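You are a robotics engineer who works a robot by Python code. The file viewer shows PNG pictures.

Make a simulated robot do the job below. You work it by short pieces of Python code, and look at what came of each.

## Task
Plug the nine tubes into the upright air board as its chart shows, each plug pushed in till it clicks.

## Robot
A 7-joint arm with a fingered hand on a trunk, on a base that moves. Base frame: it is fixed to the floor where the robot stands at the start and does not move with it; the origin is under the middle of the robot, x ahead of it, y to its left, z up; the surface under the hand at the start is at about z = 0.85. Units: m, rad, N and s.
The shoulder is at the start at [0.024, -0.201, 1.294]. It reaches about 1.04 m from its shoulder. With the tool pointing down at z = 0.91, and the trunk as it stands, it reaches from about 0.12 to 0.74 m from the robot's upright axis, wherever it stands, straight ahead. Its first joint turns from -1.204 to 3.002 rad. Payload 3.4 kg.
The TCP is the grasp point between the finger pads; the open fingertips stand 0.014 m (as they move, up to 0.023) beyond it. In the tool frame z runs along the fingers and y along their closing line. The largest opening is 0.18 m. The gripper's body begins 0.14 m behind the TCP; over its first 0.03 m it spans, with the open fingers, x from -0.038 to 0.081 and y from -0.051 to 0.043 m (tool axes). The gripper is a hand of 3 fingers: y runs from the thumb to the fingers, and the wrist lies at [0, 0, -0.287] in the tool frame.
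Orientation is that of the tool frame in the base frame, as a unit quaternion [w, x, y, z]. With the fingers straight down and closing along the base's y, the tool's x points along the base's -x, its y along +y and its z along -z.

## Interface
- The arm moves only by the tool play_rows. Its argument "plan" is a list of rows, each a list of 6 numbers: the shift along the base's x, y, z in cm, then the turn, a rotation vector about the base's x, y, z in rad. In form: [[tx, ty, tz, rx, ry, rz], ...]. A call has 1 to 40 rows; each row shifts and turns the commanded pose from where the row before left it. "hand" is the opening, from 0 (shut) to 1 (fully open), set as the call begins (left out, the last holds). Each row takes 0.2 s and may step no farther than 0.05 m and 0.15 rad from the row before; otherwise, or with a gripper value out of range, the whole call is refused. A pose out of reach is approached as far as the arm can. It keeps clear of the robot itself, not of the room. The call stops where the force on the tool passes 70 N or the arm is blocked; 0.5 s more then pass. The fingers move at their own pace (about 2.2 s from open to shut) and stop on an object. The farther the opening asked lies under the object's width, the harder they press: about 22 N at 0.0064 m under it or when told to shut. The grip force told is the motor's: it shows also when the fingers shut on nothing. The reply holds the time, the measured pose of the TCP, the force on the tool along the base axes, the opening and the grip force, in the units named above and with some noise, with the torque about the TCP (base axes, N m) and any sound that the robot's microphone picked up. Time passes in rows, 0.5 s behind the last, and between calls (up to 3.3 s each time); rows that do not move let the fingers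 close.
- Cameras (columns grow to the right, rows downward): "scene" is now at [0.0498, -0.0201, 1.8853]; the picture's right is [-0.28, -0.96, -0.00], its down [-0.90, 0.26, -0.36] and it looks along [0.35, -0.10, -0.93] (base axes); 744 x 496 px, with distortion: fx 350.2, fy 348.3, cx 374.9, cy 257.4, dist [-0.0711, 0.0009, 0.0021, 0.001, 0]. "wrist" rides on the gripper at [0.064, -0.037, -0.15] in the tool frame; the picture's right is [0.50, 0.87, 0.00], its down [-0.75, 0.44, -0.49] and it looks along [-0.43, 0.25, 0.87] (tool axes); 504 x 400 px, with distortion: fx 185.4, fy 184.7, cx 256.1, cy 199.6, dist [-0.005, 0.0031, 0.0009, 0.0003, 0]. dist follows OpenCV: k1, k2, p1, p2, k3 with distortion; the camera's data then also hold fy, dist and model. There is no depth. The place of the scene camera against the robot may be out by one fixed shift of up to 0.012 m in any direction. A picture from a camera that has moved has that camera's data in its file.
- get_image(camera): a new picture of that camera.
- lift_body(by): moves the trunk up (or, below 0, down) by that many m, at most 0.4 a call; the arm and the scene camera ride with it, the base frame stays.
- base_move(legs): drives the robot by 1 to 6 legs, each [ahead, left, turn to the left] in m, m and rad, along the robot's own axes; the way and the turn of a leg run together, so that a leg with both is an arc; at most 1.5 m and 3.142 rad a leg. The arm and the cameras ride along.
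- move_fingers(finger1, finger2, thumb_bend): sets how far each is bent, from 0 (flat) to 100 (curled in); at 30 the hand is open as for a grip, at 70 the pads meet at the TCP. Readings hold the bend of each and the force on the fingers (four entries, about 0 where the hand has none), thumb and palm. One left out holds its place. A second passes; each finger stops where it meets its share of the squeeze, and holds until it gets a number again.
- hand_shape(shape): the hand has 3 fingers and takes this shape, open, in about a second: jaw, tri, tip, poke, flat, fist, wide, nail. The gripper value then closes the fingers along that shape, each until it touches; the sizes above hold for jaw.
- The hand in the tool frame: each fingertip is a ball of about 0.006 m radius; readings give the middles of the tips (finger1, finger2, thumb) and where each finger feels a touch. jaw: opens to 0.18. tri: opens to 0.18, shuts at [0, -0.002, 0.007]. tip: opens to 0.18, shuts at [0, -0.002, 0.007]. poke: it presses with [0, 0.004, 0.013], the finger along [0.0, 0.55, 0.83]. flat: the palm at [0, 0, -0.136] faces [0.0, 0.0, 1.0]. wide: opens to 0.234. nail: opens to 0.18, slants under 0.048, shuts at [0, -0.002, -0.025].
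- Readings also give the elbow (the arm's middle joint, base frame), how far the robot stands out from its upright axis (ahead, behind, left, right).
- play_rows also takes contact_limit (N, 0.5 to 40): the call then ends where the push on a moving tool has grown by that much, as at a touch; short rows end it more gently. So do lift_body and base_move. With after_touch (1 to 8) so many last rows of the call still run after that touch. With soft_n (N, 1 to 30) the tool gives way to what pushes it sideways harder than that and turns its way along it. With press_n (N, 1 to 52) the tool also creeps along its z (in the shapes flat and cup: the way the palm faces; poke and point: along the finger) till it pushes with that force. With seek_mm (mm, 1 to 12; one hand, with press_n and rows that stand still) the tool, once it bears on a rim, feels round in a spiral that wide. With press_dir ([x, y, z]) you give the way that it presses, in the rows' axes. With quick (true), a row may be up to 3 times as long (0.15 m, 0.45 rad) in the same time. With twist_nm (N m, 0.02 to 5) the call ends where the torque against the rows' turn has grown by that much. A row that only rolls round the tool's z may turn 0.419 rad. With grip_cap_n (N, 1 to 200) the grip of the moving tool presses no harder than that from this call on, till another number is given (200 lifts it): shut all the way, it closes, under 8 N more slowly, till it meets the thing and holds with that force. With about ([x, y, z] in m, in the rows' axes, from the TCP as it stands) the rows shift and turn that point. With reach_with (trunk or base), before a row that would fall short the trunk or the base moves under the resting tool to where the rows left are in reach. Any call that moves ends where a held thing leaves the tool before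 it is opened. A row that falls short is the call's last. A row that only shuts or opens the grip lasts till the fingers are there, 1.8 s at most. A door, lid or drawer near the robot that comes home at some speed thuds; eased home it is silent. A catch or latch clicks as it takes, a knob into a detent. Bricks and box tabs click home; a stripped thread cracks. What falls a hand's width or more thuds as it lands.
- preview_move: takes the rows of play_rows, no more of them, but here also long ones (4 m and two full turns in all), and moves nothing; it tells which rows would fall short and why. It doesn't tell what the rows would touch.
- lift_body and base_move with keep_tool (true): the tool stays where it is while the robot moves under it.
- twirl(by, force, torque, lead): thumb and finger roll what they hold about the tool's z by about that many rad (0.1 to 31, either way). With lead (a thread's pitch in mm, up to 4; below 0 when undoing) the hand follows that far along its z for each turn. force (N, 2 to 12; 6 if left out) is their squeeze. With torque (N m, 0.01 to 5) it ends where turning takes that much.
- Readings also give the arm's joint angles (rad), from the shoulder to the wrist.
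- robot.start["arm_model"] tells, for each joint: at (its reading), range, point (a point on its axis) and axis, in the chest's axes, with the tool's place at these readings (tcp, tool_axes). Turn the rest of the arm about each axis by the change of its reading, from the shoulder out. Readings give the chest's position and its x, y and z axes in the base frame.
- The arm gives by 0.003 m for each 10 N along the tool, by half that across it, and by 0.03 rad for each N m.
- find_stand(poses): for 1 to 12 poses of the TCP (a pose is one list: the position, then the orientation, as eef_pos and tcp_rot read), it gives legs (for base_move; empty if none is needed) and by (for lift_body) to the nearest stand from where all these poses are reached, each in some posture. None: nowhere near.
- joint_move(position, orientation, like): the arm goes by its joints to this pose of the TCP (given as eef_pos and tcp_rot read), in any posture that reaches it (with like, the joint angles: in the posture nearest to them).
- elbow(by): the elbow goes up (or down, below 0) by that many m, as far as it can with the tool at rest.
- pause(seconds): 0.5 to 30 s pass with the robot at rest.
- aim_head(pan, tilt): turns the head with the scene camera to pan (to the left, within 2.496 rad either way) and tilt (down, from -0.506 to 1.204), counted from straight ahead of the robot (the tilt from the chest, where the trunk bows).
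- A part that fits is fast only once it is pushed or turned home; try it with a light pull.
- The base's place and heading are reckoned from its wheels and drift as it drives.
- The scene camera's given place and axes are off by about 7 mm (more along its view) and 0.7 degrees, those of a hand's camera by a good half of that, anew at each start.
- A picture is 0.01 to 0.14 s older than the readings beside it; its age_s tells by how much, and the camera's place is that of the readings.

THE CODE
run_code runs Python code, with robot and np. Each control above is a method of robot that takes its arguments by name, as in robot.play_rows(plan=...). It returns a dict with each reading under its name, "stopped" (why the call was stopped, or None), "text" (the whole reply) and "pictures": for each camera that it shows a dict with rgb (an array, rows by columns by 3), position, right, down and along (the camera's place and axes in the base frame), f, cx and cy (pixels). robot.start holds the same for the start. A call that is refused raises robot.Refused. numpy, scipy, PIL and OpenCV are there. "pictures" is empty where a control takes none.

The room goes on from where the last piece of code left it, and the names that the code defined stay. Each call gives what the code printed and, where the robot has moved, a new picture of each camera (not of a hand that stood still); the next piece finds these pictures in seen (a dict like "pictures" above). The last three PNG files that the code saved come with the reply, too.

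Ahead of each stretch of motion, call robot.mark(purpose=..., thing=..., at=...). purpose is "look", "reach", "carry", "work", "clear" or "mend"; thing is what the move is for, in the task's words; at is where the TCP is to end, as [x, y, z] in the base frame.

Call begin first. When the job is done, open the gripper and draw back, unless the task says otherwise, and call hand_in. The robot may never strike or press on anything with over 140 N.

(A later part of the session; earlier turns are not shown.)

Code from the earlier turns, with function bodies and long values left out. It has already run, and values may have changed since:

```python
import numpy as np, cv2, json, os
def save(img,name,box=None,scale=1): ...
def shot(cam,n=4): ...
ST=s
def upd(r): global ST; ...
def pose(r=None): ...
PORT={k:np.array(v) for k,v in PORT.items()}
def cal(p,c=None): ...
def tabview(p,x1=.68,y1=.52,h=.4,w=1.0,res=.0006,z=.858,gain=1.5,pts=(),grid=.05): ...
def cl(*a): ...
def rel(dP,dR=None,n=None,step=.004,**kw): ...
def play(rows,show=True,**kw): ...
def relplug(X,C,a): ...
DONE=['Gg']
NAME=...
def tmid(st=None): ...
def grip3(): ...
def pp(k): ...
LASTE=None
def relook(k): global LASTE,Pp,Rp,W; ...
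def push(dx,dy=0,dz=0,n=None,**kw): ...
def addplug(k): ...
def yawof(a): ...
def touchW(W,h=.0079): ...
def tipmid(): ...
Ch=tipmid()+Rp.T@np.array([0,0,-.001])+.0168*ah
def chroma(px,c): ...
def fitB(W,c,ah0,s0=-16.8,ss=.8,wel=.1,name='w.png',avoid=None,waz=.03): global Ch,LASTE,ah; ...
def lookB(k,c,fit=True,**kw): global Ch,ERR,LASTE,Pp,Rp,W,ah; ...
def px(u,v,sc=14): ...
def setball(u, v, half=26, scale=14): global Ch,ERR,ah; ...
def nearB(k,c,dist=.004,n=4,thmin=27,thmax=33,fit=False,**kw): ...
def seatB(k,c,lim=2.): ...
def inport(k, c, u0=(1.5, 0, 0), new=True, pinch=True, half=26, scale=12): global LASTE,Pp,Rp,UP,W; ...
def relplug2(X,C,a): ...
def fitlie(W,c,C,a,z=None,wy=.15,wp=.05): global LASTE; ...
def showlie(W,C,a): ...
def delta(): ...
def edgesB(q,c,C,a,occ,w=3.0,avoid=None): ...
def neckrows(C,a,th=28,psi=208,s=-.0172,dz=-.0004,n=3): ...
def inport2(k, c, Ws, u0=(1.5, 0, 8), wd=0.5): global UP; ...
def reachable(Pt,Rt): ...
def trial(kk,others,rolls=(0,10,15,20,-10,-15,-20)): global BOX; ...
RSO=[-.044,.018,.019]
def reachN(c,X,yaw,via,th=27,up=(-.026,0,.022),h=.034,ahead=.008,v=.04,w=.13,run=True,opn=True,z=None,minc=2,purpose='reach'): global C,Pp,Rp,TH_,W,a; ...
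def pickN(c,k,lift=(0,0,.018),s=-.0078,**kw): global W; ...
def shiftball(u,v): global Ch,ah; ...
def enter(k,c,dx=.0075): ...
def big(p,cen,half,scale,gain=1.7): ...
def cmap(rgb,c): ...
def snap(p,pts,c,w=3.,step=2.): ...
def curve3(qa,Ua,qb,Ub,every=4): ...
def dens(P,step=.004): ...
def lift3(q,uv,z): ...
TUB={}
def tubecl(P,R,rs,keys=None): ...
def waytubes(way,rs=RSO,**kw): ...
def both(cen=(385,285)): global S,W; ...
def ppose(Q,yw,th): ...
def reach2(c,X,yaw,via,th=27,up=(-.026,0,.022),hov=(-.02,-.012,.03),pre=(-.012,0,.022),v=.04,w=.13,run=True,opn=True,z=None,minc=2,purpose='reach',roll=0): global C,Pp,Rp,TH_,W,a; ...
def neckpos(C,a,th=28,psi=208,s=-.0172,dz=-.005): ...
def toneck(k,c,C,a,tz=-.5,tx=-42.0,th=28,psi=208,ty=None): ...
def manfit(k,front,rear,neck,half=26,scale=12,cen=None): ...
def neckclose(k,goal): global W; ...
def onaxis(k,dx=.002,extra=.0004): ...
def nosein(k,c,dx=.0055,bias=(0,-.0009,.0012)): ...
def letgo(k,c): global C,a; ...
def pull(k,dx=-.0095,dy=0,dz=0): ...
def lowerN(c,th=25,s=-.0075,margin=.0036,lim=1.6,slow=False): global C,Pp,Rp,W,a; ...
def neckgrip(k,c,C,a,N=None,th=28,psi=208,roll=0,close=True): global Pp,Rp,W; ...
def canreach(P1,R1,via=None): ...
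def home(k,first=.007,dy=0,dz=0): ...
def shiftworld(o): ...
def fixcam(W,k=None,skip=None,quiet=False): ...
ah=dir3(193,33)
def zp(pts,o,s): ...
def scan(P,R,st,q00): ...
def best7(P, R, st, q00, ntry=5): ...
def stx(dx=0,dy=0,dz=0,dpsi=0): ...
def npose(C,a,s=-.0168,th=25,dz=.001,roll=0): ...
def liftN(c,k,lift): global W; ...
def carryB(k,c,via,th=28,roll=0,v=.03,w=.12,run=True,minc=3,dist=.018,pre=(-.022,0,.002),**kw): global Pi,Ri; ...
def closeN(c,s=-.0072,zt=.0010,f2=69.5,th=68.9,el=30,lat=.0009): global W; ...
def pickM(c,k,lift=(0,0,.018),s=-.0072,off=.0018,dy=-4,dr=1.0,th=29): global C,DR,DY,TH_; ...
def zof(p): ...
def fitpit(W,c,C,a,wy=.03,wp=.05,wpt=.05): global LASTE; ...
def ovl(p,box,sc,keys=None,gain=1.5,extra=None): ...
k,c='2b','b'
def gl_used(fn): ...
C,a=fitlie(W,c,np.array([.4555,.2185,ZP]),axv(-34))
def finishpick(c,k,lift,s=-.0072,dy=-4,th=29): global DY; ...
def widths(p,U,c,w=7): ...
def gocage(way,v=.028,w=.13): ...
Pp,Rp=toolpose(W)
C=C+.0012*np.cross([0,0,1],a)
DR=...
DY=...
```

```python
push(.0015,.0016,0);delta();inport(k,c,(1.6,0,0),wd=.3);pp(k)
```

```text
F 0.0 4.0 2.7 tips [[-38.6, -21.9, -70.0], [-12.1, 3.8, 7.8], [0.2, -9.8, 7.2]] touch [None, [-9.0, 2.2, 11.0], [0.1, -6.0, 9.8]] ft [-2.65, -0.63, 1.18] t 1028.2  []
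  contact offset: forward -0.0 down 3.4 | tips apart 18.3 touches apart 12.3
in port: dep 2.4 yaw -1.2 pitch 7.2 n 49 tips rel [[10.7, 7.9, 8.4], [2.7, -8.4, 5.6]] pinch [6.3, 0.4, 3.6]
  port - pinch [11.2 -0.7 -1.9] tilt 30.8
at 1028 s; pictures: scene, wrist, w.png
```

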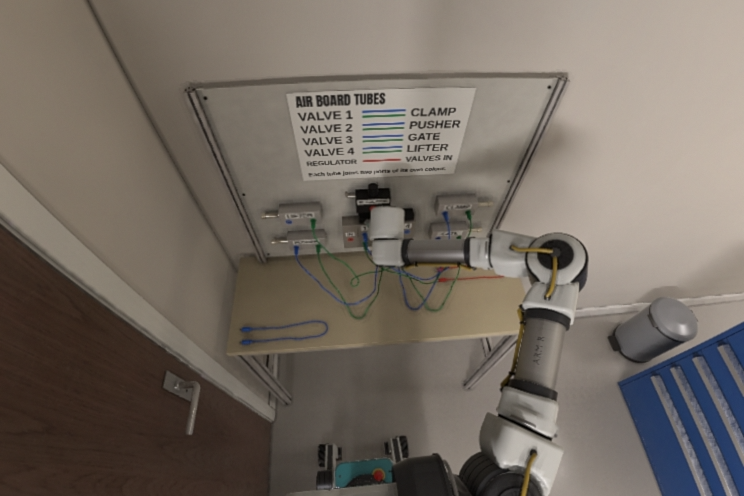

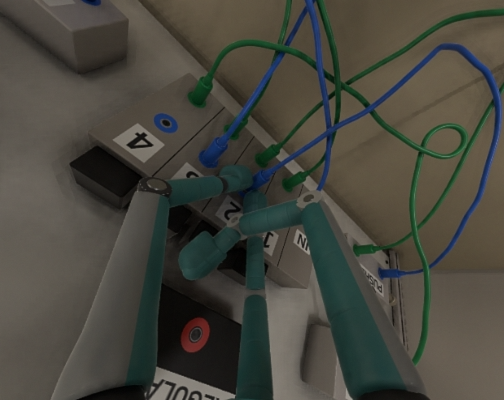

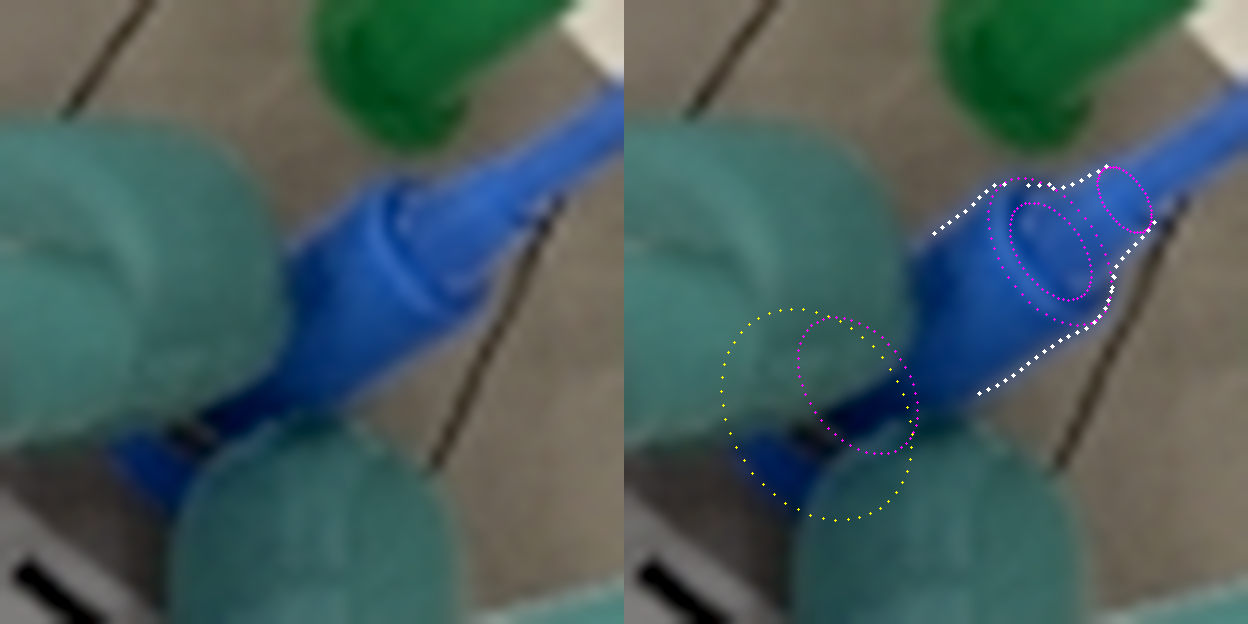

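```python
upd(robot.move_fingers(finger2=67.5,thumb_bend=66.3));grip3()
play(rel([-.005,.0005,.0005],n=2),show=False);grip3()
letgo(k,c)
```

```text
F 0.0 0.6 0.0 tips [[-38.6, -21.9, -70.0], [-4.3, 9.7, 7.7], [-0.1, -13.4, 4.5]] touch [None, [-2.9, 5.3, 8.8], None] ft [-0.77, 0.44, 0.45] t 1029.8  []
  F 0.1 0.1 0.0 tips [[-38.6, -21.9, -70.0], [-8.9, 8.4, 8.2], [0.3, -14.0, 7.4]] touch [None, None, None] ft [-1.6, 0.8, -0.4] t 1030.8  []
  F 0.1 0.0 0.0 tips [[-38.6, -21.9, -70.0], [-13.2, 6.1, 8.2], [0.5, -15.3, 7.0]] touch [None, None, None] ft [0.25, 0.08, 0.23] t 1031.8  []
in port: dep 2.4 yaw -1.5 pitch 7.1 n 43 tips rel [[4.0, 11.0, 7.0], [-3.4, -13.2, 5.0]] 
tool-port [-27.4   2.4   6.4] neck [-41.7   1.    0.4]
at 1032 s; pictures: scene, wrist, w.png
```

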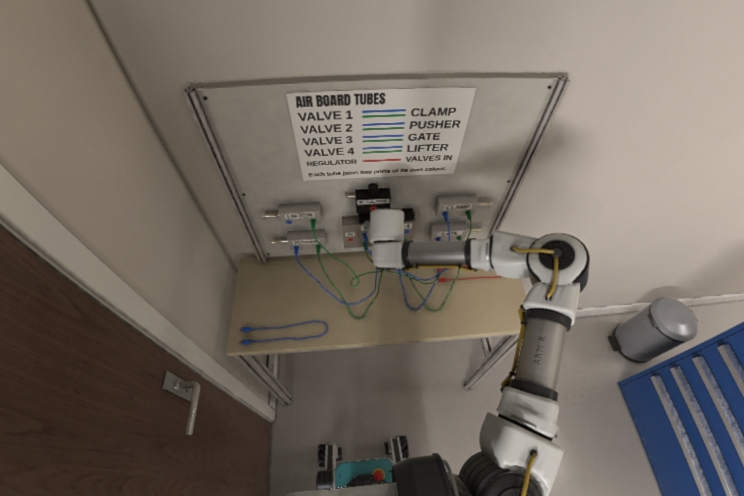

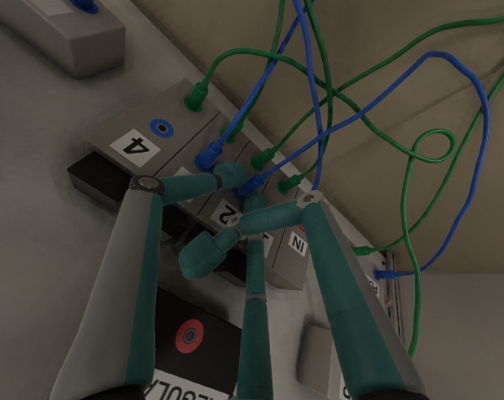

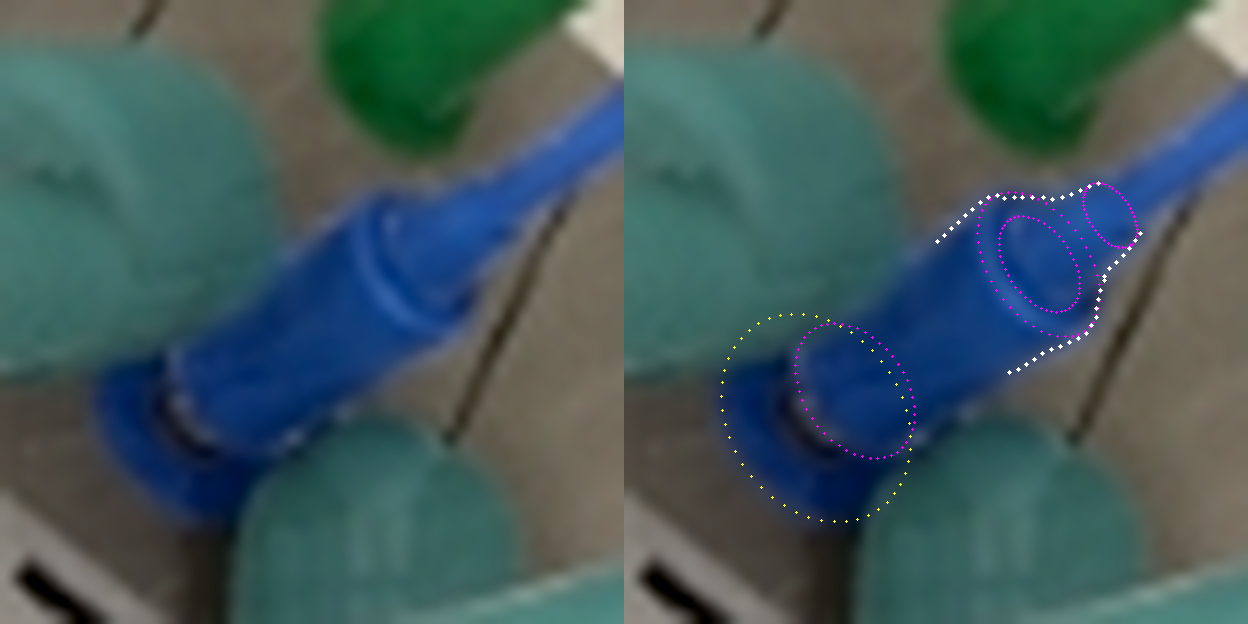

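```python
n0=(C-.0172*a-PORT[k])*1e3;print(n0);neckgrip(k,c,C,a,N=(-34.1,n0[1]+.3,-5.0),close=None)
```

```text
[-33.9588   0.9363  -4.5201]
  neck [-34.    0.9  -4.5] goal [-34.1   1.2  -5. ] move [-14.7   0.1  -6.4] [-6.4  2.5 12.6] p1b 10.5 #25
    tips [[-3.4, 11.3, 6.5], [-9.1, -13.4, 5.2]]
    tips [[-10.6, 11.8, 3.9], [-14.0, -13.4, 3.5]]
    tips [[-13.9, 12.1, 1.3], [-15.6, -13.3, 1.6]]
at 1032 s; pictures: none, as the robot has not moved
```

```python
robot.mark(purpose='reach',thing='neck of the plug in port '+NAME[k],at=(PORT[k]+[-.042,0,0]).round(3).tolist())
ok=neckgrip(k,c,C,a,N=(-34.1,n0[1]+.4,-5.0));print(ok)
```

```text
neck [-34.    0.9  -4.5] goal [-34.1   1.3  -5. ] move [-14.7   0.2  -6.4] [-6.4  2.5 12.6] p1b 10.4 #25
    tips [[-3.4, 11.4, 6.5], [-9.1, -13.4, 5.2]]
    tips [[-10.6, 11.9, 3.9], [-14.0, -13.3, 3.5]]
    tips [[-13.9, 12.2, 1.3], [-15.6, -13.2, 1.6]]
  F 0.1 0.0 0.0 tips [[-38.6, -21.9, -70.0], [-13.2, 6.1, 8.2], [0.5, -15.3, 7.0]] touch [None, None, None] ft [0.3, -0.9, 0.2] t 1033.1  []
  off [ 1.   0.4 -0.7]
  F 0.0 7.1 6.9 tips [[-38.6, -21.9, -70.0], [-7.2, 4.3, 8.1], [0.1, -7.2, 8.3]] touch [None, [-5.5, 1.9, 8.9], [-1.9, -3.8, 7.9]] ft [0.57, -0.14, 0.34] t 1034.2  []
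  port - pinch [35.  -1.9  5. ] tilt 28.1
tool-port [-42.3   1.1   0.7]
True
at 1034 s; pictures: scene, wrist, w.png
```

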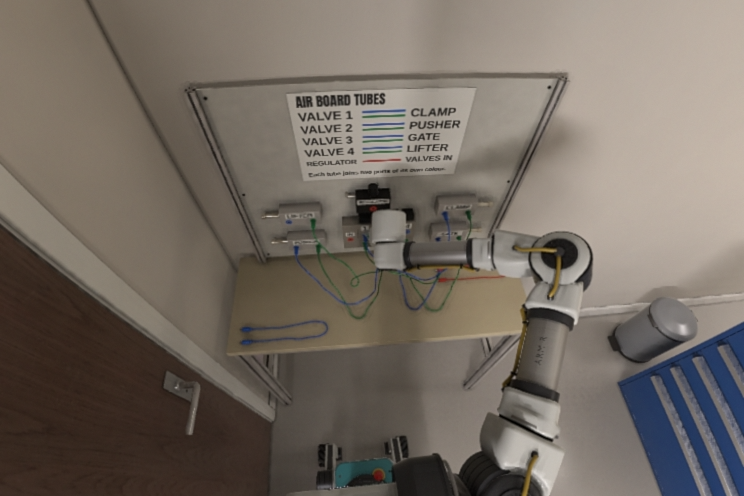

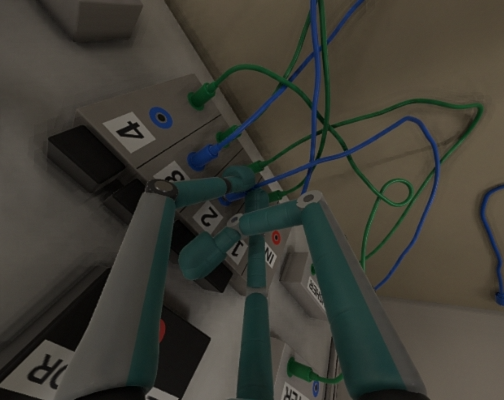

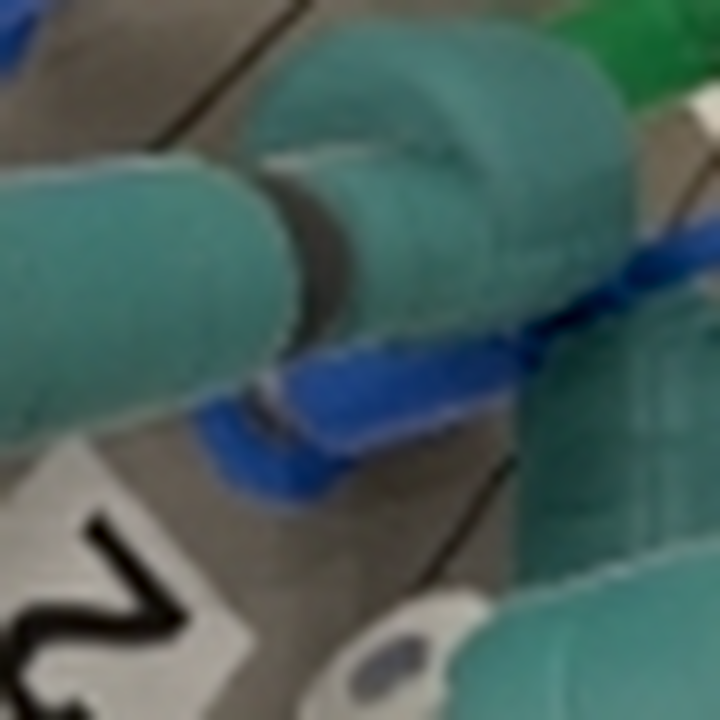

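```python
robot.mark(purpose='work',thing='push the plug home in port '+NAME[k],at=(PORT[k]+[-.03,0,.005]).round(3).tolist())
onaxis(k)
```

```text
F 0.0 7.6 7.5 tips [[-38.6, -21.9, -70.0], [-6.2, 6.2, 8.6], [0.4, -5.6, 6.4]] touch [None, [-5.0, 2.4, 9.4], [-0.9, -3.2, 8.5]] ft [-1.44, 0.5, -0.45] t 1035.3  []
  port - pinch [34.6 -1.1  1.8] tilt 28.1
tool-port [-41.3   0.1   4.7]
at 1035 s; pictures: scene, wrist, w.png
```

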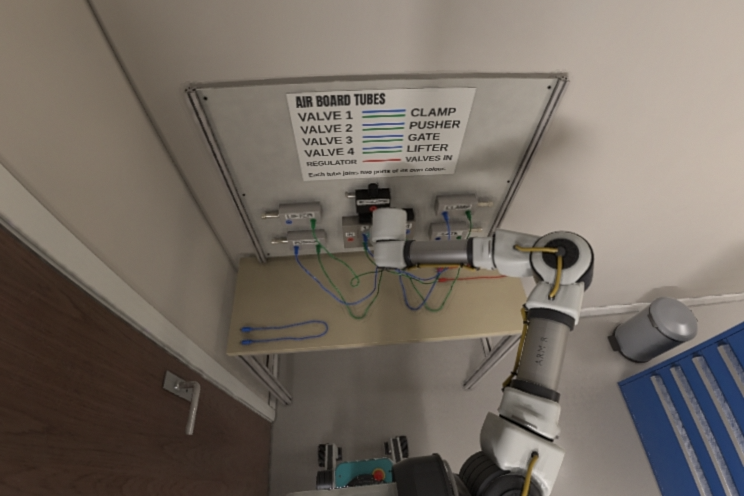

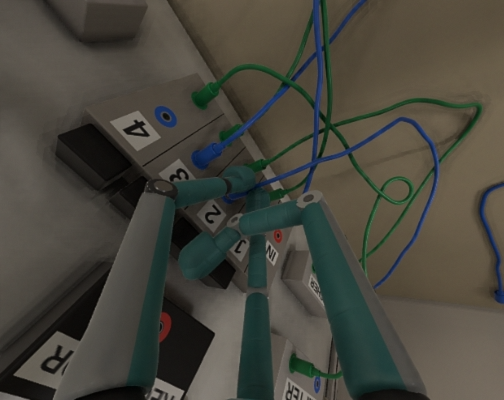

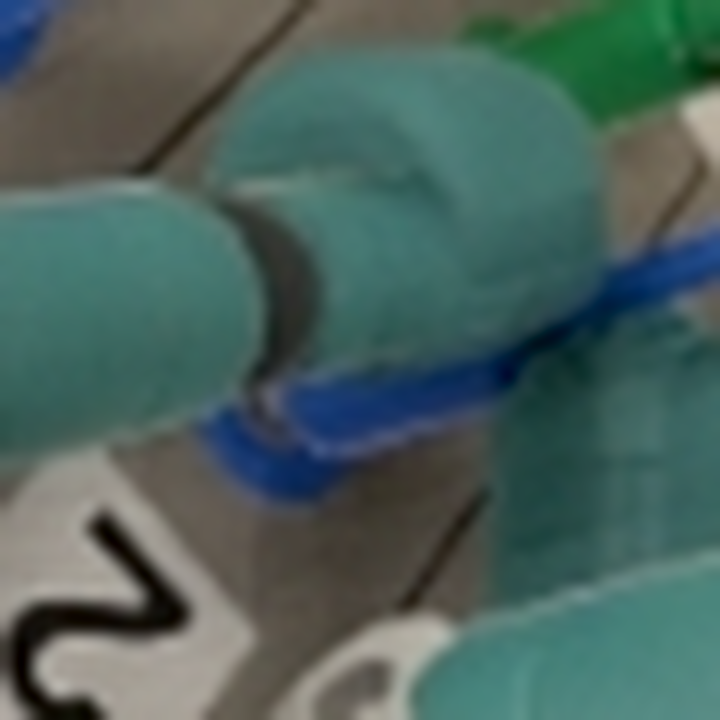

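```python
print(home(k,.0078,-.0002,.0011))
```

```text
F 0.1 8.9 11.7 tips [[-38.6, -21.9, -70.0], [-5.8, 6.0, 7.3], [0.3, -8.3, 7.5]] touch [None, [-6.1, 1.5, 11.0], [-3.5, -6.8, 8.7]] ft [-11.51, -0.49, -0.39] t 1036.7  []
  port - pinch [29.1  0.3 -0.3] tilt 27.7
tool-port [-38.5  -0.2   6.4] False
   ['heard: snap']
  F 0.0 9.8 11.9 tips [[-38.6, -21.9, -70.0], [-5.6, 3.7, 6.7], [0.3, -8.3, 7.5]] touch [None, [-6.4, 1.8, 11.0], [-3.4, -7.3, 9.0]] ft [-12.58, 0.11, -0.63] t 1037.7  ['heard: snap']
  port - pinch [24.9 -0.4  0.4] tilt 27.7
tool-port [-34.6   0.5   5.8] True
True
at 1038 s; pictures: scene, wrist, w.png
```

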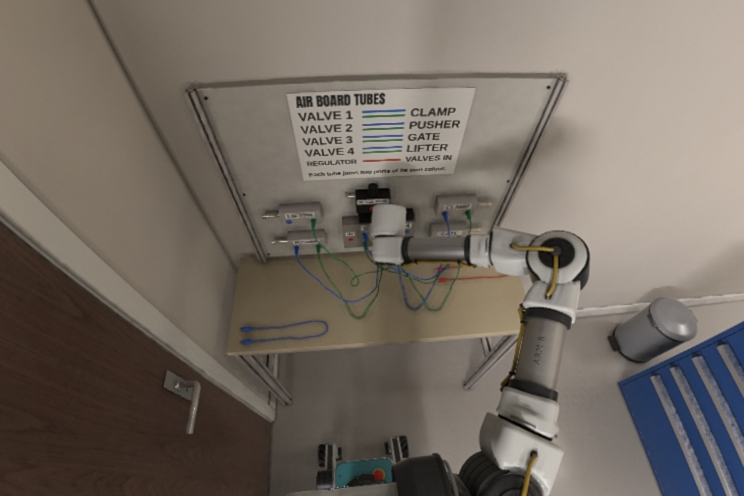

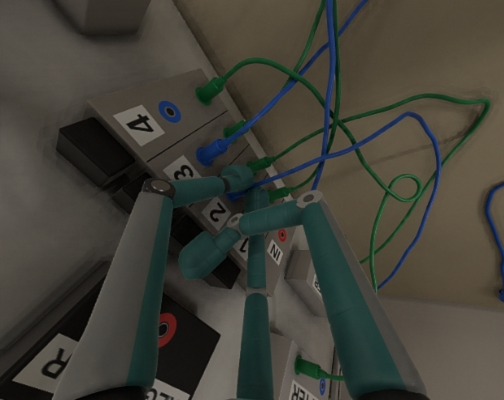

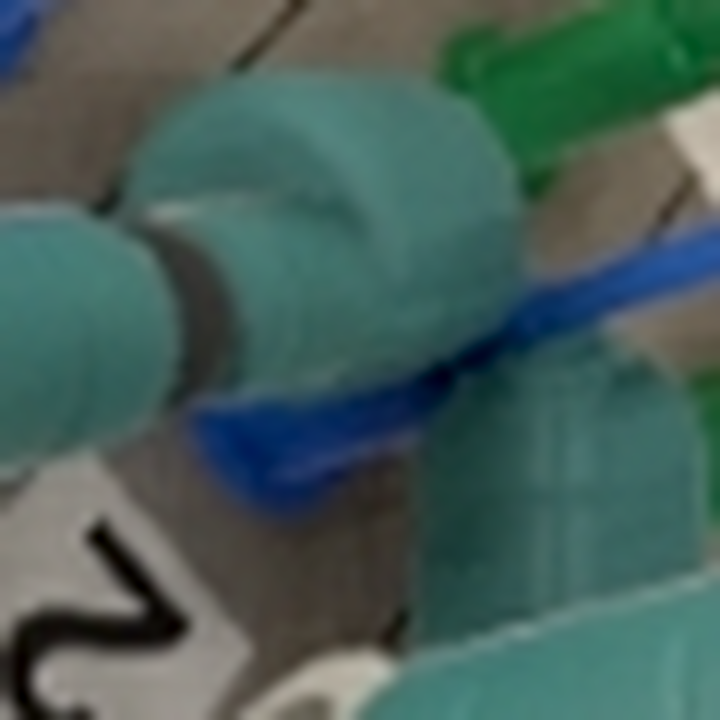

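```python
pull(k,-.0095,-.0005,0)
```

```text
F 0.0 3.3 2.7 tips [[-38.6, -21.9, -70.0], [-7.5, 6.9, 8.9], [-0.3, -3.1, 5.5]] touch [None, [-5.7, 2.9, 9.8], [-2.4, 0.4, 8.8]] ft [0.3, 0.38, -0.38] t 1039.3  []
[2.3, 0.5, 1.0]
  port - pinch [30.2 -2.1  0.5] tilt 28.1
[-37.   -1.2   6.4]
at 1039 s; pictures: scene, wrist, w.png
```

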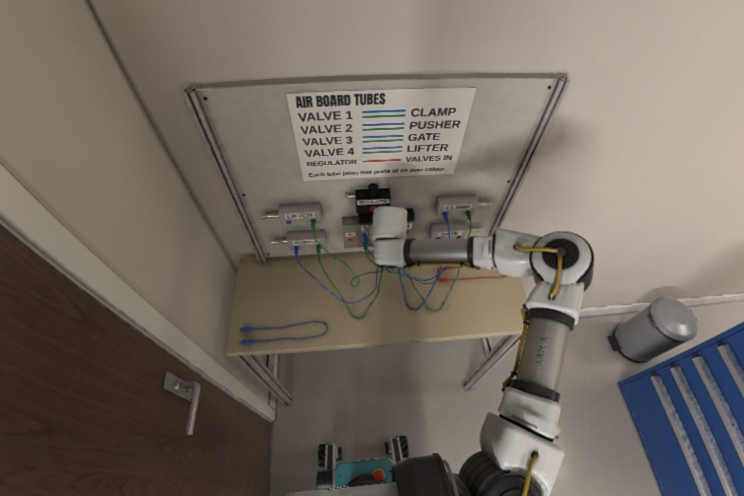

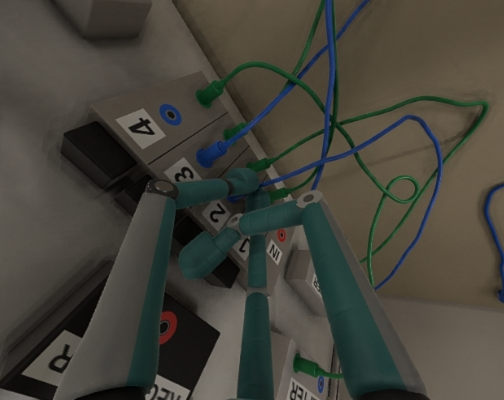

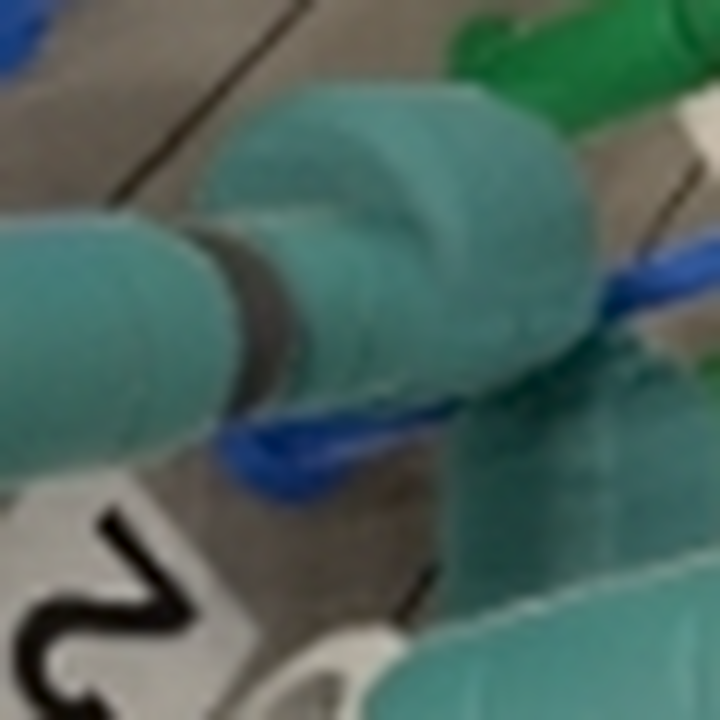

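```python
push(-.0035,0,0,n=2);print(ST['ft_force']);relook(k);print(((Pp-PORT[k])*1e3).round(1))
```

```text
F 0.0 2.1 0.0 tips [[-38.6, -21.9, -70.0], [-4.6, 2.7, 8.7], [0.1, -6.7, 6.8]] touch [None, [-4.3, -0.5, 12.8], None] ft [0.68, 1.09, 1.07] t 1041.0 stopped in row 4: the held thing left the tool; the commanded pose is now the measured one []
[-1.3, 0.1, 2.0]
[-42.8  -0.7   7.2]
at 1041 s; pictures: scene, wrist, w.png
```

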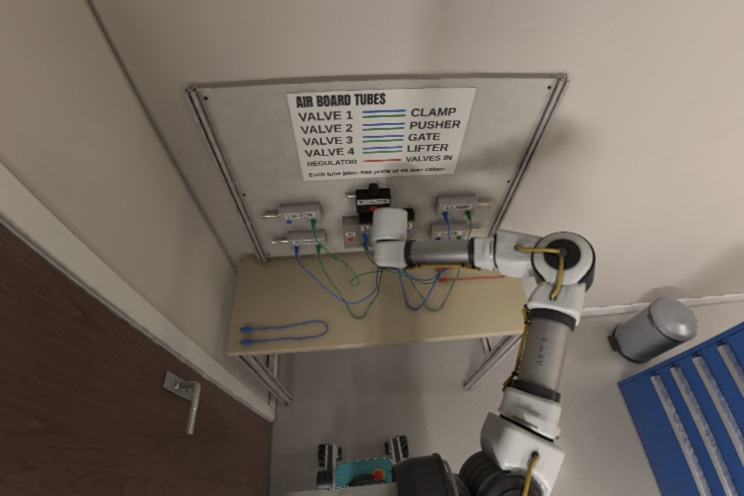

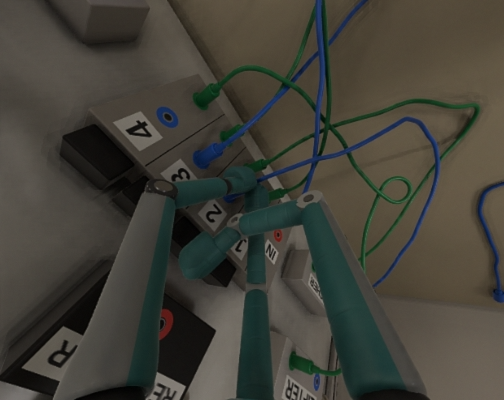

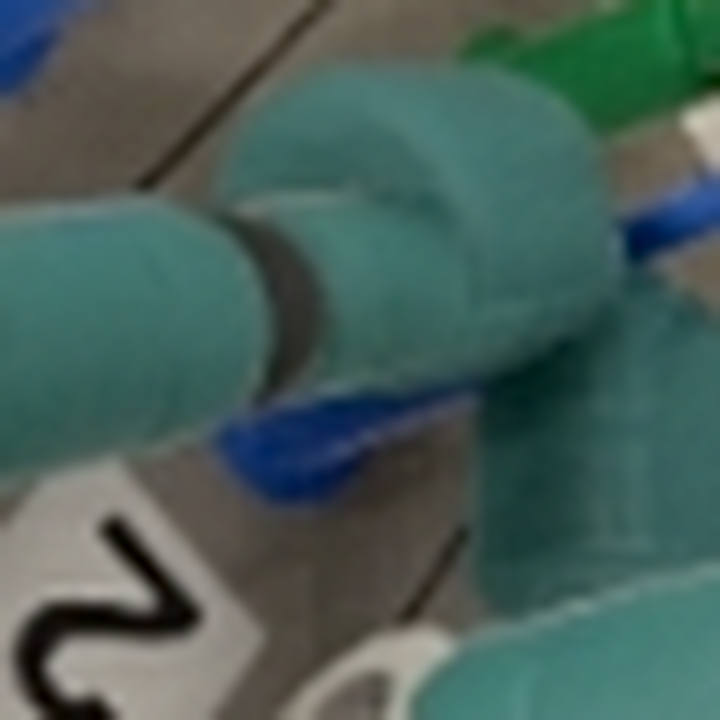

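```python
DONE.append(k);addplug(k);print(DONE,len(DONE))
S=shot('scene',8);save(tabview(cal(S),x1=.62,y1=.54,h=.36,w=.66,res=.0006),'t.png')
mid=ppose((.42,.2,1.08),45,29)
for Qe,yw in [((.366,.455),90),((.324,.452),90),((.36,.35),100),((.36,.35),110),((.36,.35),120),((.36,.35),130),((.36,.28),110),((.36,.28),120)]:
    print(Qe,yw,cl(*ppose([*Qe,.857],yw,29),RSO),canreach(*ppose([*Qe,.857],yw,29),via=mid)[:110])
```

```text
['Gg', '3g', '2g', 'Pg', 'Gb', '3b', 'Lg', '4g', 'Pb', 'Cg', '1g', '1b', 'Cb', '2b'] 14
(0.366, 0.455) 90 tPb 78.6 #72 every row is in reach
(0.324, 0.452) 90 wall 111.6 #21 every row is in reach
(0.36, 0.35) 100 tPg 58.9 #72 every row is in reach
(0.36, 0.35) 110 tPb 45.1 #72 every row is in reach
(0.36, 0.35) 120 tPb 25.6 #72 every row is in reach
(0.36, 0.35) 130 tLg 11.0 #75 would fall short: row 16 (row 16: joint 7 at its end (1 is at the shoulder); short by 0.026 m and 0.14 rad; an
(0.36, 0.28) 110 tPg 44.2 #72 every row is in reach
(0.36, 0.28) 120 tPg 25.2 #72 every row is in reach
at 1041 s; pictures: scene, wrist, t.png
```

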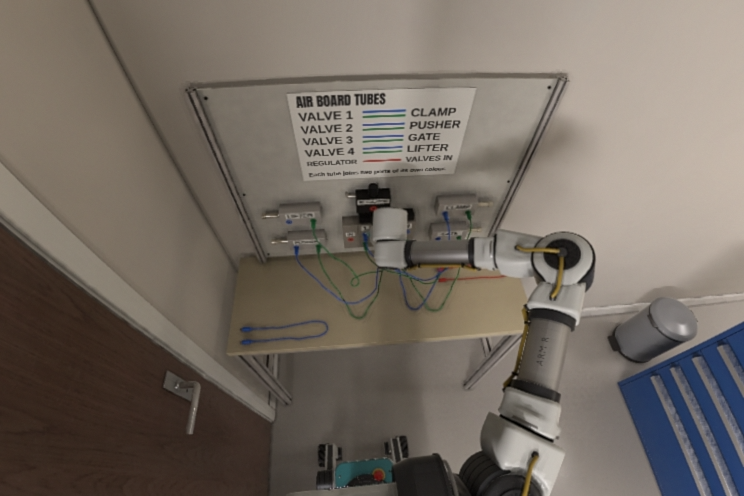

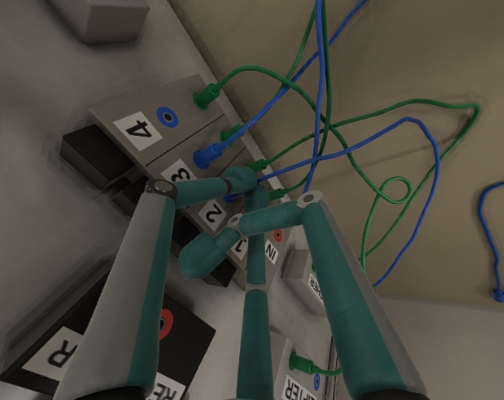

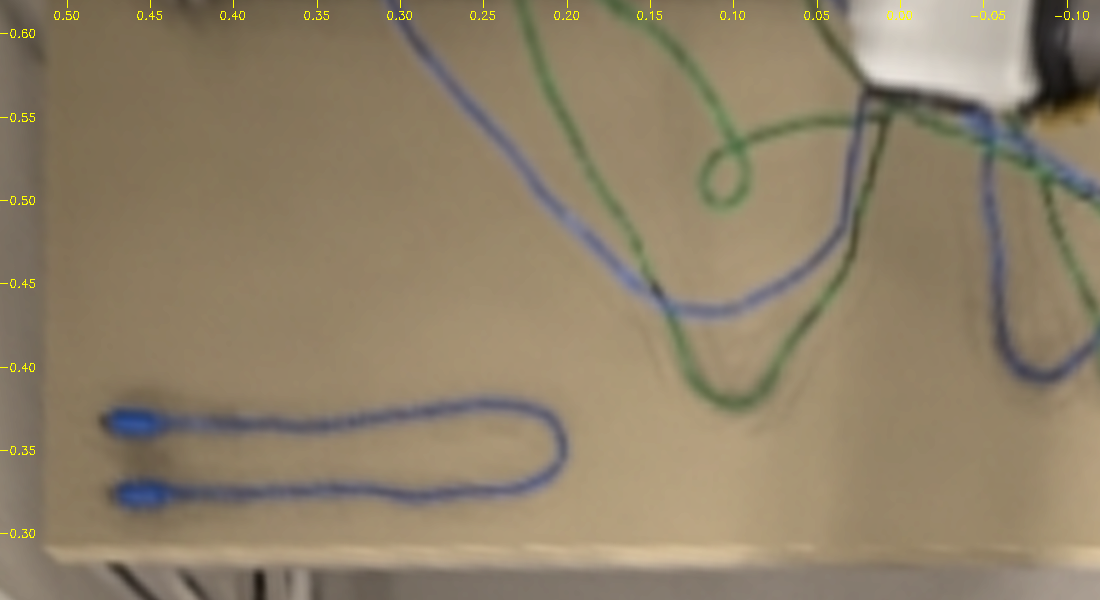

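```python
TUB['LB']=dens(np.array([(.557,.289,.975),(.525,.272,.968),(.475,.22,.952),(.43,.175,.94),(.40,.135,.935),(.393,.095,.94),(.408,.055,.955),(.44,.036,.98),(.48,.027,1.005),(.52,.021,1.02),(.556,.019,1.023)]))
save(ovl(S,(285,225,425,330),8,keys=['LB','G2l','LGl'],gain=1.5),'s.png');W=shot('wrist',4);save(ovl(W,(200,50,504,330),3,keys=['LB','G2l','LGl','RB'],gain=1.9),'w.png')
k,c='4b','b'
reach2(c,(.366,.461),90,[((.46,.05,1.085),.12),((.40,.22,1.06),.55),((.372,.36,.97),.9)],th=29,hov=(-.022,-.006,.026),pre=(-.02,0,.025),up=(-.026,0,.026),v=.045,run=False)
```

```text
way: 17 rows, least clearance t3b 15.7 #42 at row 0 | every row is in reach
  tubes {'B2l': (22.2, 42, 0), 'LB': (11.7, 21, 0)}
  at hover tPb 72.8 #72 at pick tPb 78.2 #72 {}
NOT RUN
at 1041 s; pictures: scene, wrist, s.png, w.png
```

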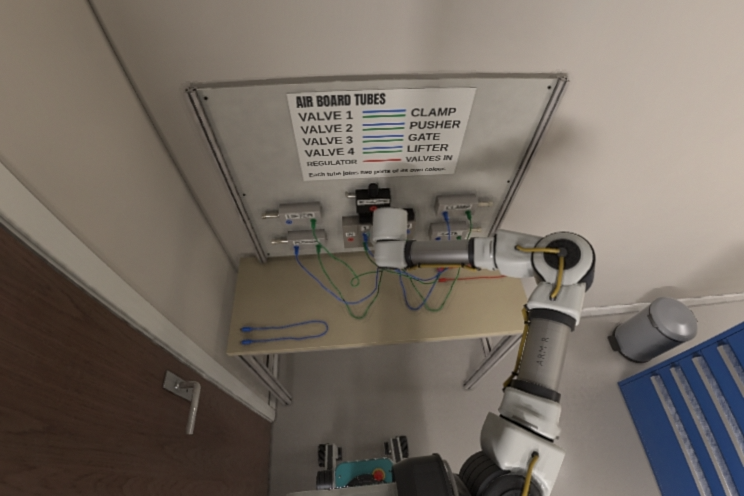

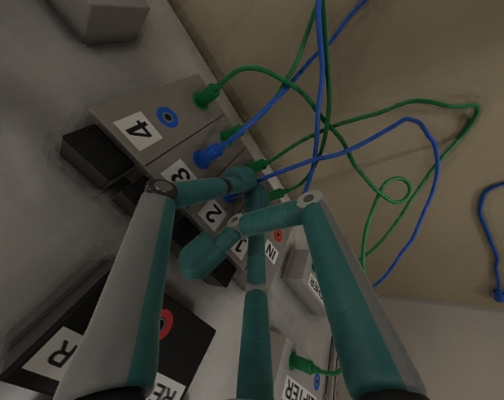

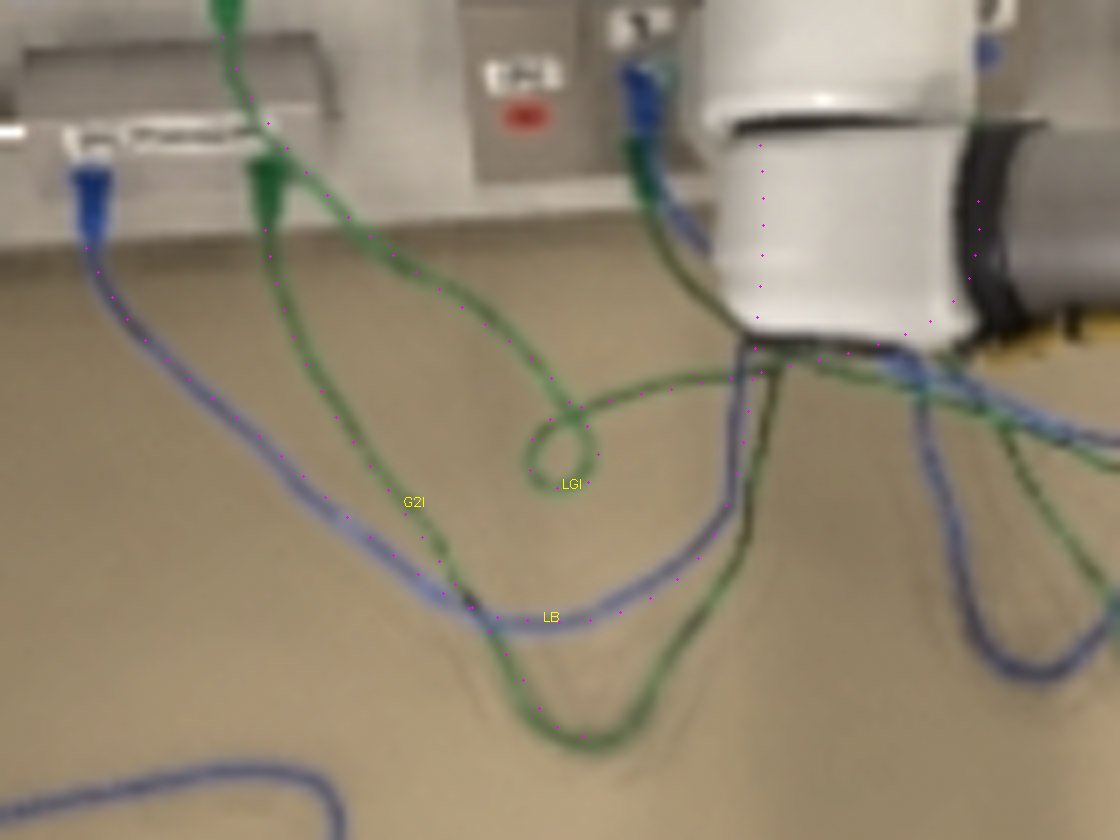

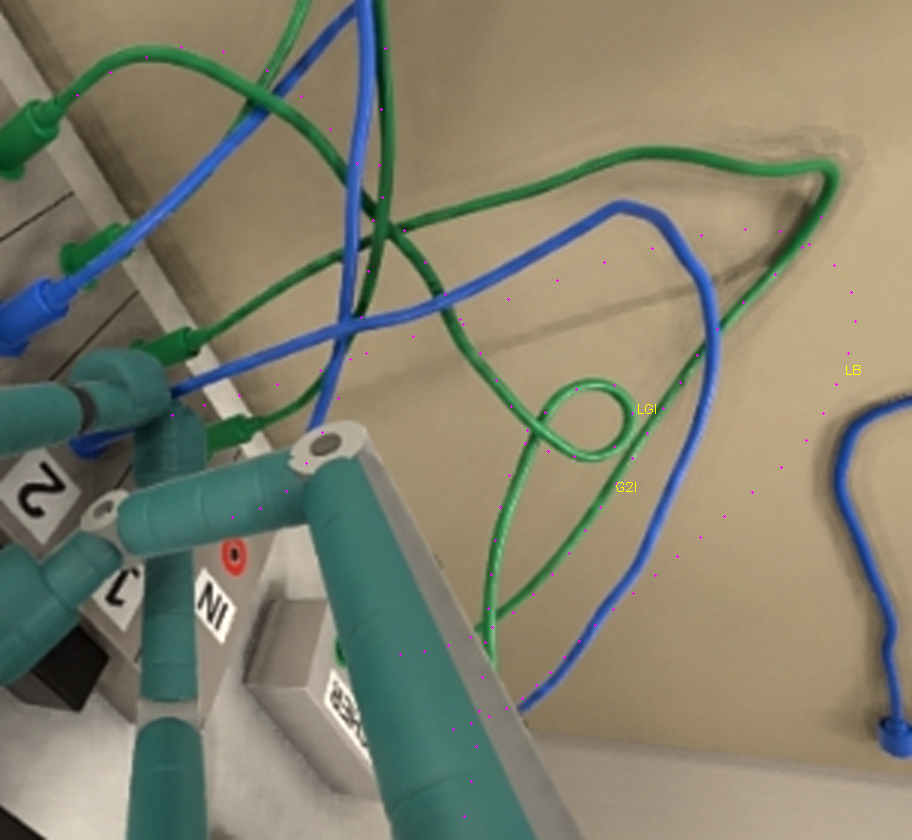

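```python
TUB['LB']=dens(np.array([(.557,.289,.975),(.527,.272,.963),(.485,.225,.93),(.445,.178,.902),(.42,.14,.885),(.417,.10,.89),(.43,.06,.915),(.452,.037,.948),(.485,.028,.99),(.52,.021,1.015),(.556,.019,1.023)]))
reach2(c,(.366,.461),90,[((.46,.05,1.085),.12),((.40,.22,1.06),.55),((.372,.36,.97),.9)],th=29,hov=(-.022,-.006,.026),pre=(-.02,0,.025),up=(-.026,0,.026),v=.045)
print(C,yawof(a))
```

```text
way: 17 rows, least clearance t3b 15.7 #42 at row 0 | every row is in reach
  tubes {'B2l': (22.2, 42, 0), 'LB': (12.0, 21, 0)}
  at hover tPb 72.8 #72 at pick tPb 78.2 #72 {}
  F 0.0 0.1 0.0 tips [[-38.6, -21.9, -70.0], [-16.2, 9.2, 7.0], [-0.1, -19.9, 6.2]] touch [None, None, None] ft [-0.55, 0.33, -0.06] t 1042.0  []
  F 0.0 0.0 0.0 tips [[-38.6, -21.9, -70.0], [-16.2, 9.2, 7.0], [-0.1, -19.9, 6.2]] touch [None, None, None] ft [0.8, -0.2, -1.0] t 1045.9  []
[1.564, -0.056, -1.969, 1.461, 1.641, -0.667, -2.128]
lying [371.  458.   88.3] n 65 rms 0.22
[0.371 0.458 0.857] 88.25012395682482
at 1046 s; pictures: scene, wrist, w.png
```

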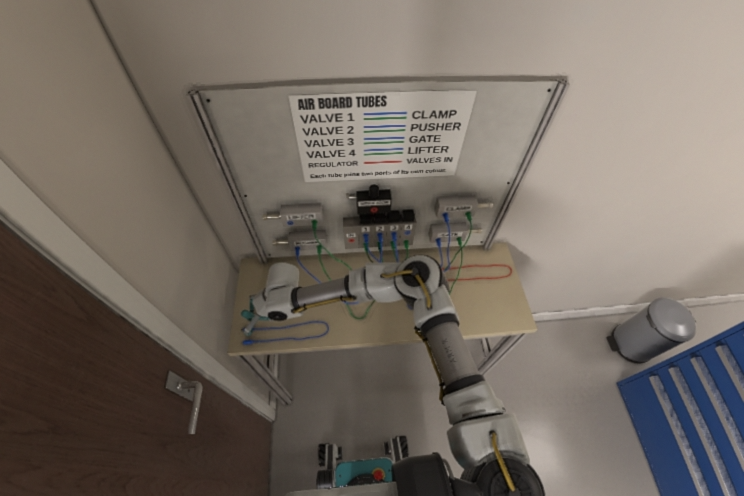

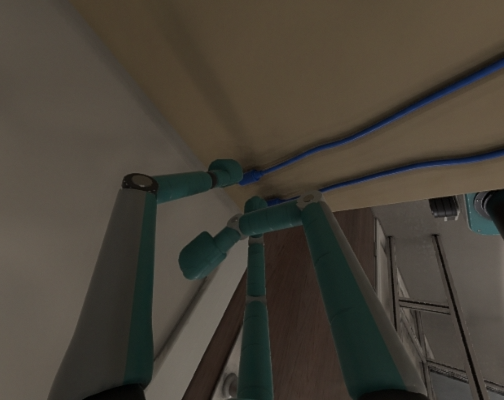

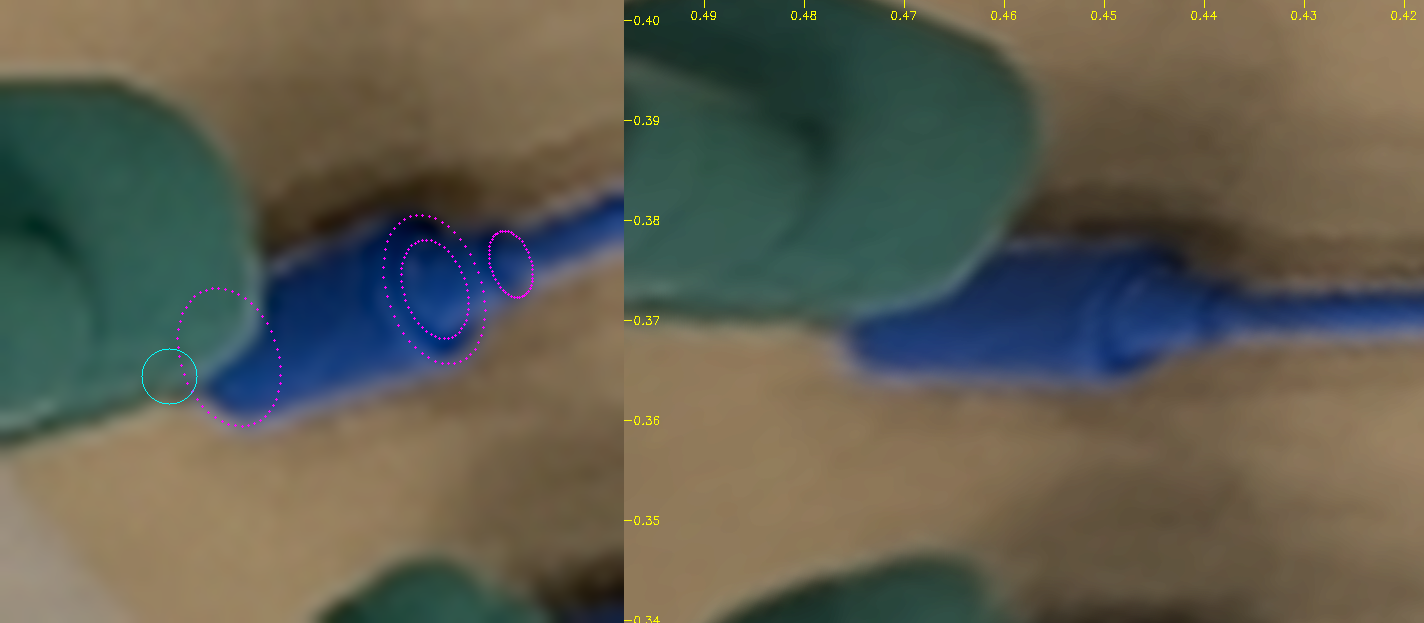

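```python
def pickL(c,k,lift,s=-.0072,zt=.0007,dy=-3,dr=1.0,th=29,off=.0008):
    global DY,DR,C
    DY,DR=dy,dr;C=C+off*np.cross([0,0,1],a)
    try:
        lowerN(c,th=th,s=s+.0012,margin=.0032)
        f=np.array(ST['fingertips']);e=relplug(Pp+f[1:]@Rp.T,C,a);z=((pose()[0]+f@pose()[1].T)[1:,2].min()-.8503)*1e3
        if not(z<9.8 and e[0,1]>10 and e[1,1]<-10 and len(LASTE)>30 and ST['stopped']): print('CHECK before closing');return False
        closeN(c,s=s,el=th,zt=zt)
    finally: DY=DR=0
    F=ST['finger forces'];sp=(tmid()-Ch)@ah*1e3 if tmid() is not None else 99
    if min(F[1],F[4])<7.5 or not -8.8<sp<-4: print('CHECK pinch',sp);return False
    liftN(c,k,lift);return True
print(pickL(c,k,(0,-.003,.018)))
```

```text
move [ -2.8  12.8 -22.8] [-0.1  0.9 -5.1] tPb 80.2 #72
  F 0.0 0.0 1.7 tips [[-38.6, -21.9, -70.0], [-16.2, 9.2, 7.0], [-0.6, -20.0, 8.5]] touch [None, None, [4.7, -20.8, 14.8]] ft [-0.2, -0.8, 2.1] t 1049.9 stopped in row 11: the force on the tool changed by as much as was asked; the commanded pose now lies on the row's line, as far along as the tool got []
  tip heights (eef) [92.9  9.3  7.1]
  touch z corr 0.6
lying [370.  461.7  89.3] n 74 rms 0.54
  tips rel plug [[-4.4, 14.8, 3.0], [-6.6, -18.3, 0.9]] closed mid [-8.8, -1.5, -0.2]
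  shift [-2.4  1.6  1.4]
  F 0.1 11.4 8.4 tips [[-38.6, -21.9, -70.0], [-10.0, 5.5, 7.8], [-0.1, -10.8, 7.5]] touch [None, [-8.0, 4.6, 9.6], [-1.3, -8.5, 7.3]] ft [0.4, 0.24, 2.49] t 1052.2  []
  tip heights (eef) [93.8  7.5  6.8]
[100.0, 67.0, 67.0]
inhand az 211.7 el 28.9 pinch at [-5.8  1.1  0.3] ball [-23.  -14.6  21.1] n 37 rms 0.23
  contact offset: forward -0.2 down 1.0 | tips apart 19.1 touches apart 14.9
  F 0.0 9.0 8.5 tips [[-38.6, -21.9, -70.0], [-10.0, 5.5, 7.8], [-0.1, -10.8, 7.5]] touch [None, [-8.8, 3.1, 8.6], [-0.6, -7.9, 8.1]] ft [0.6, -0.4, -0.2] t 1053.6  []
inhand az 210.7 el 29.3 pinch at [-5.6  1.1  0.4] ball [-23.1 -14.6  21.1] n 39 rms 0.24
  contact offset: forward -0.0 down 0.8 | tips apart 19.1 touches apart 13.7
True
at 1054 s; pictures: scene, wrist, w.png
```

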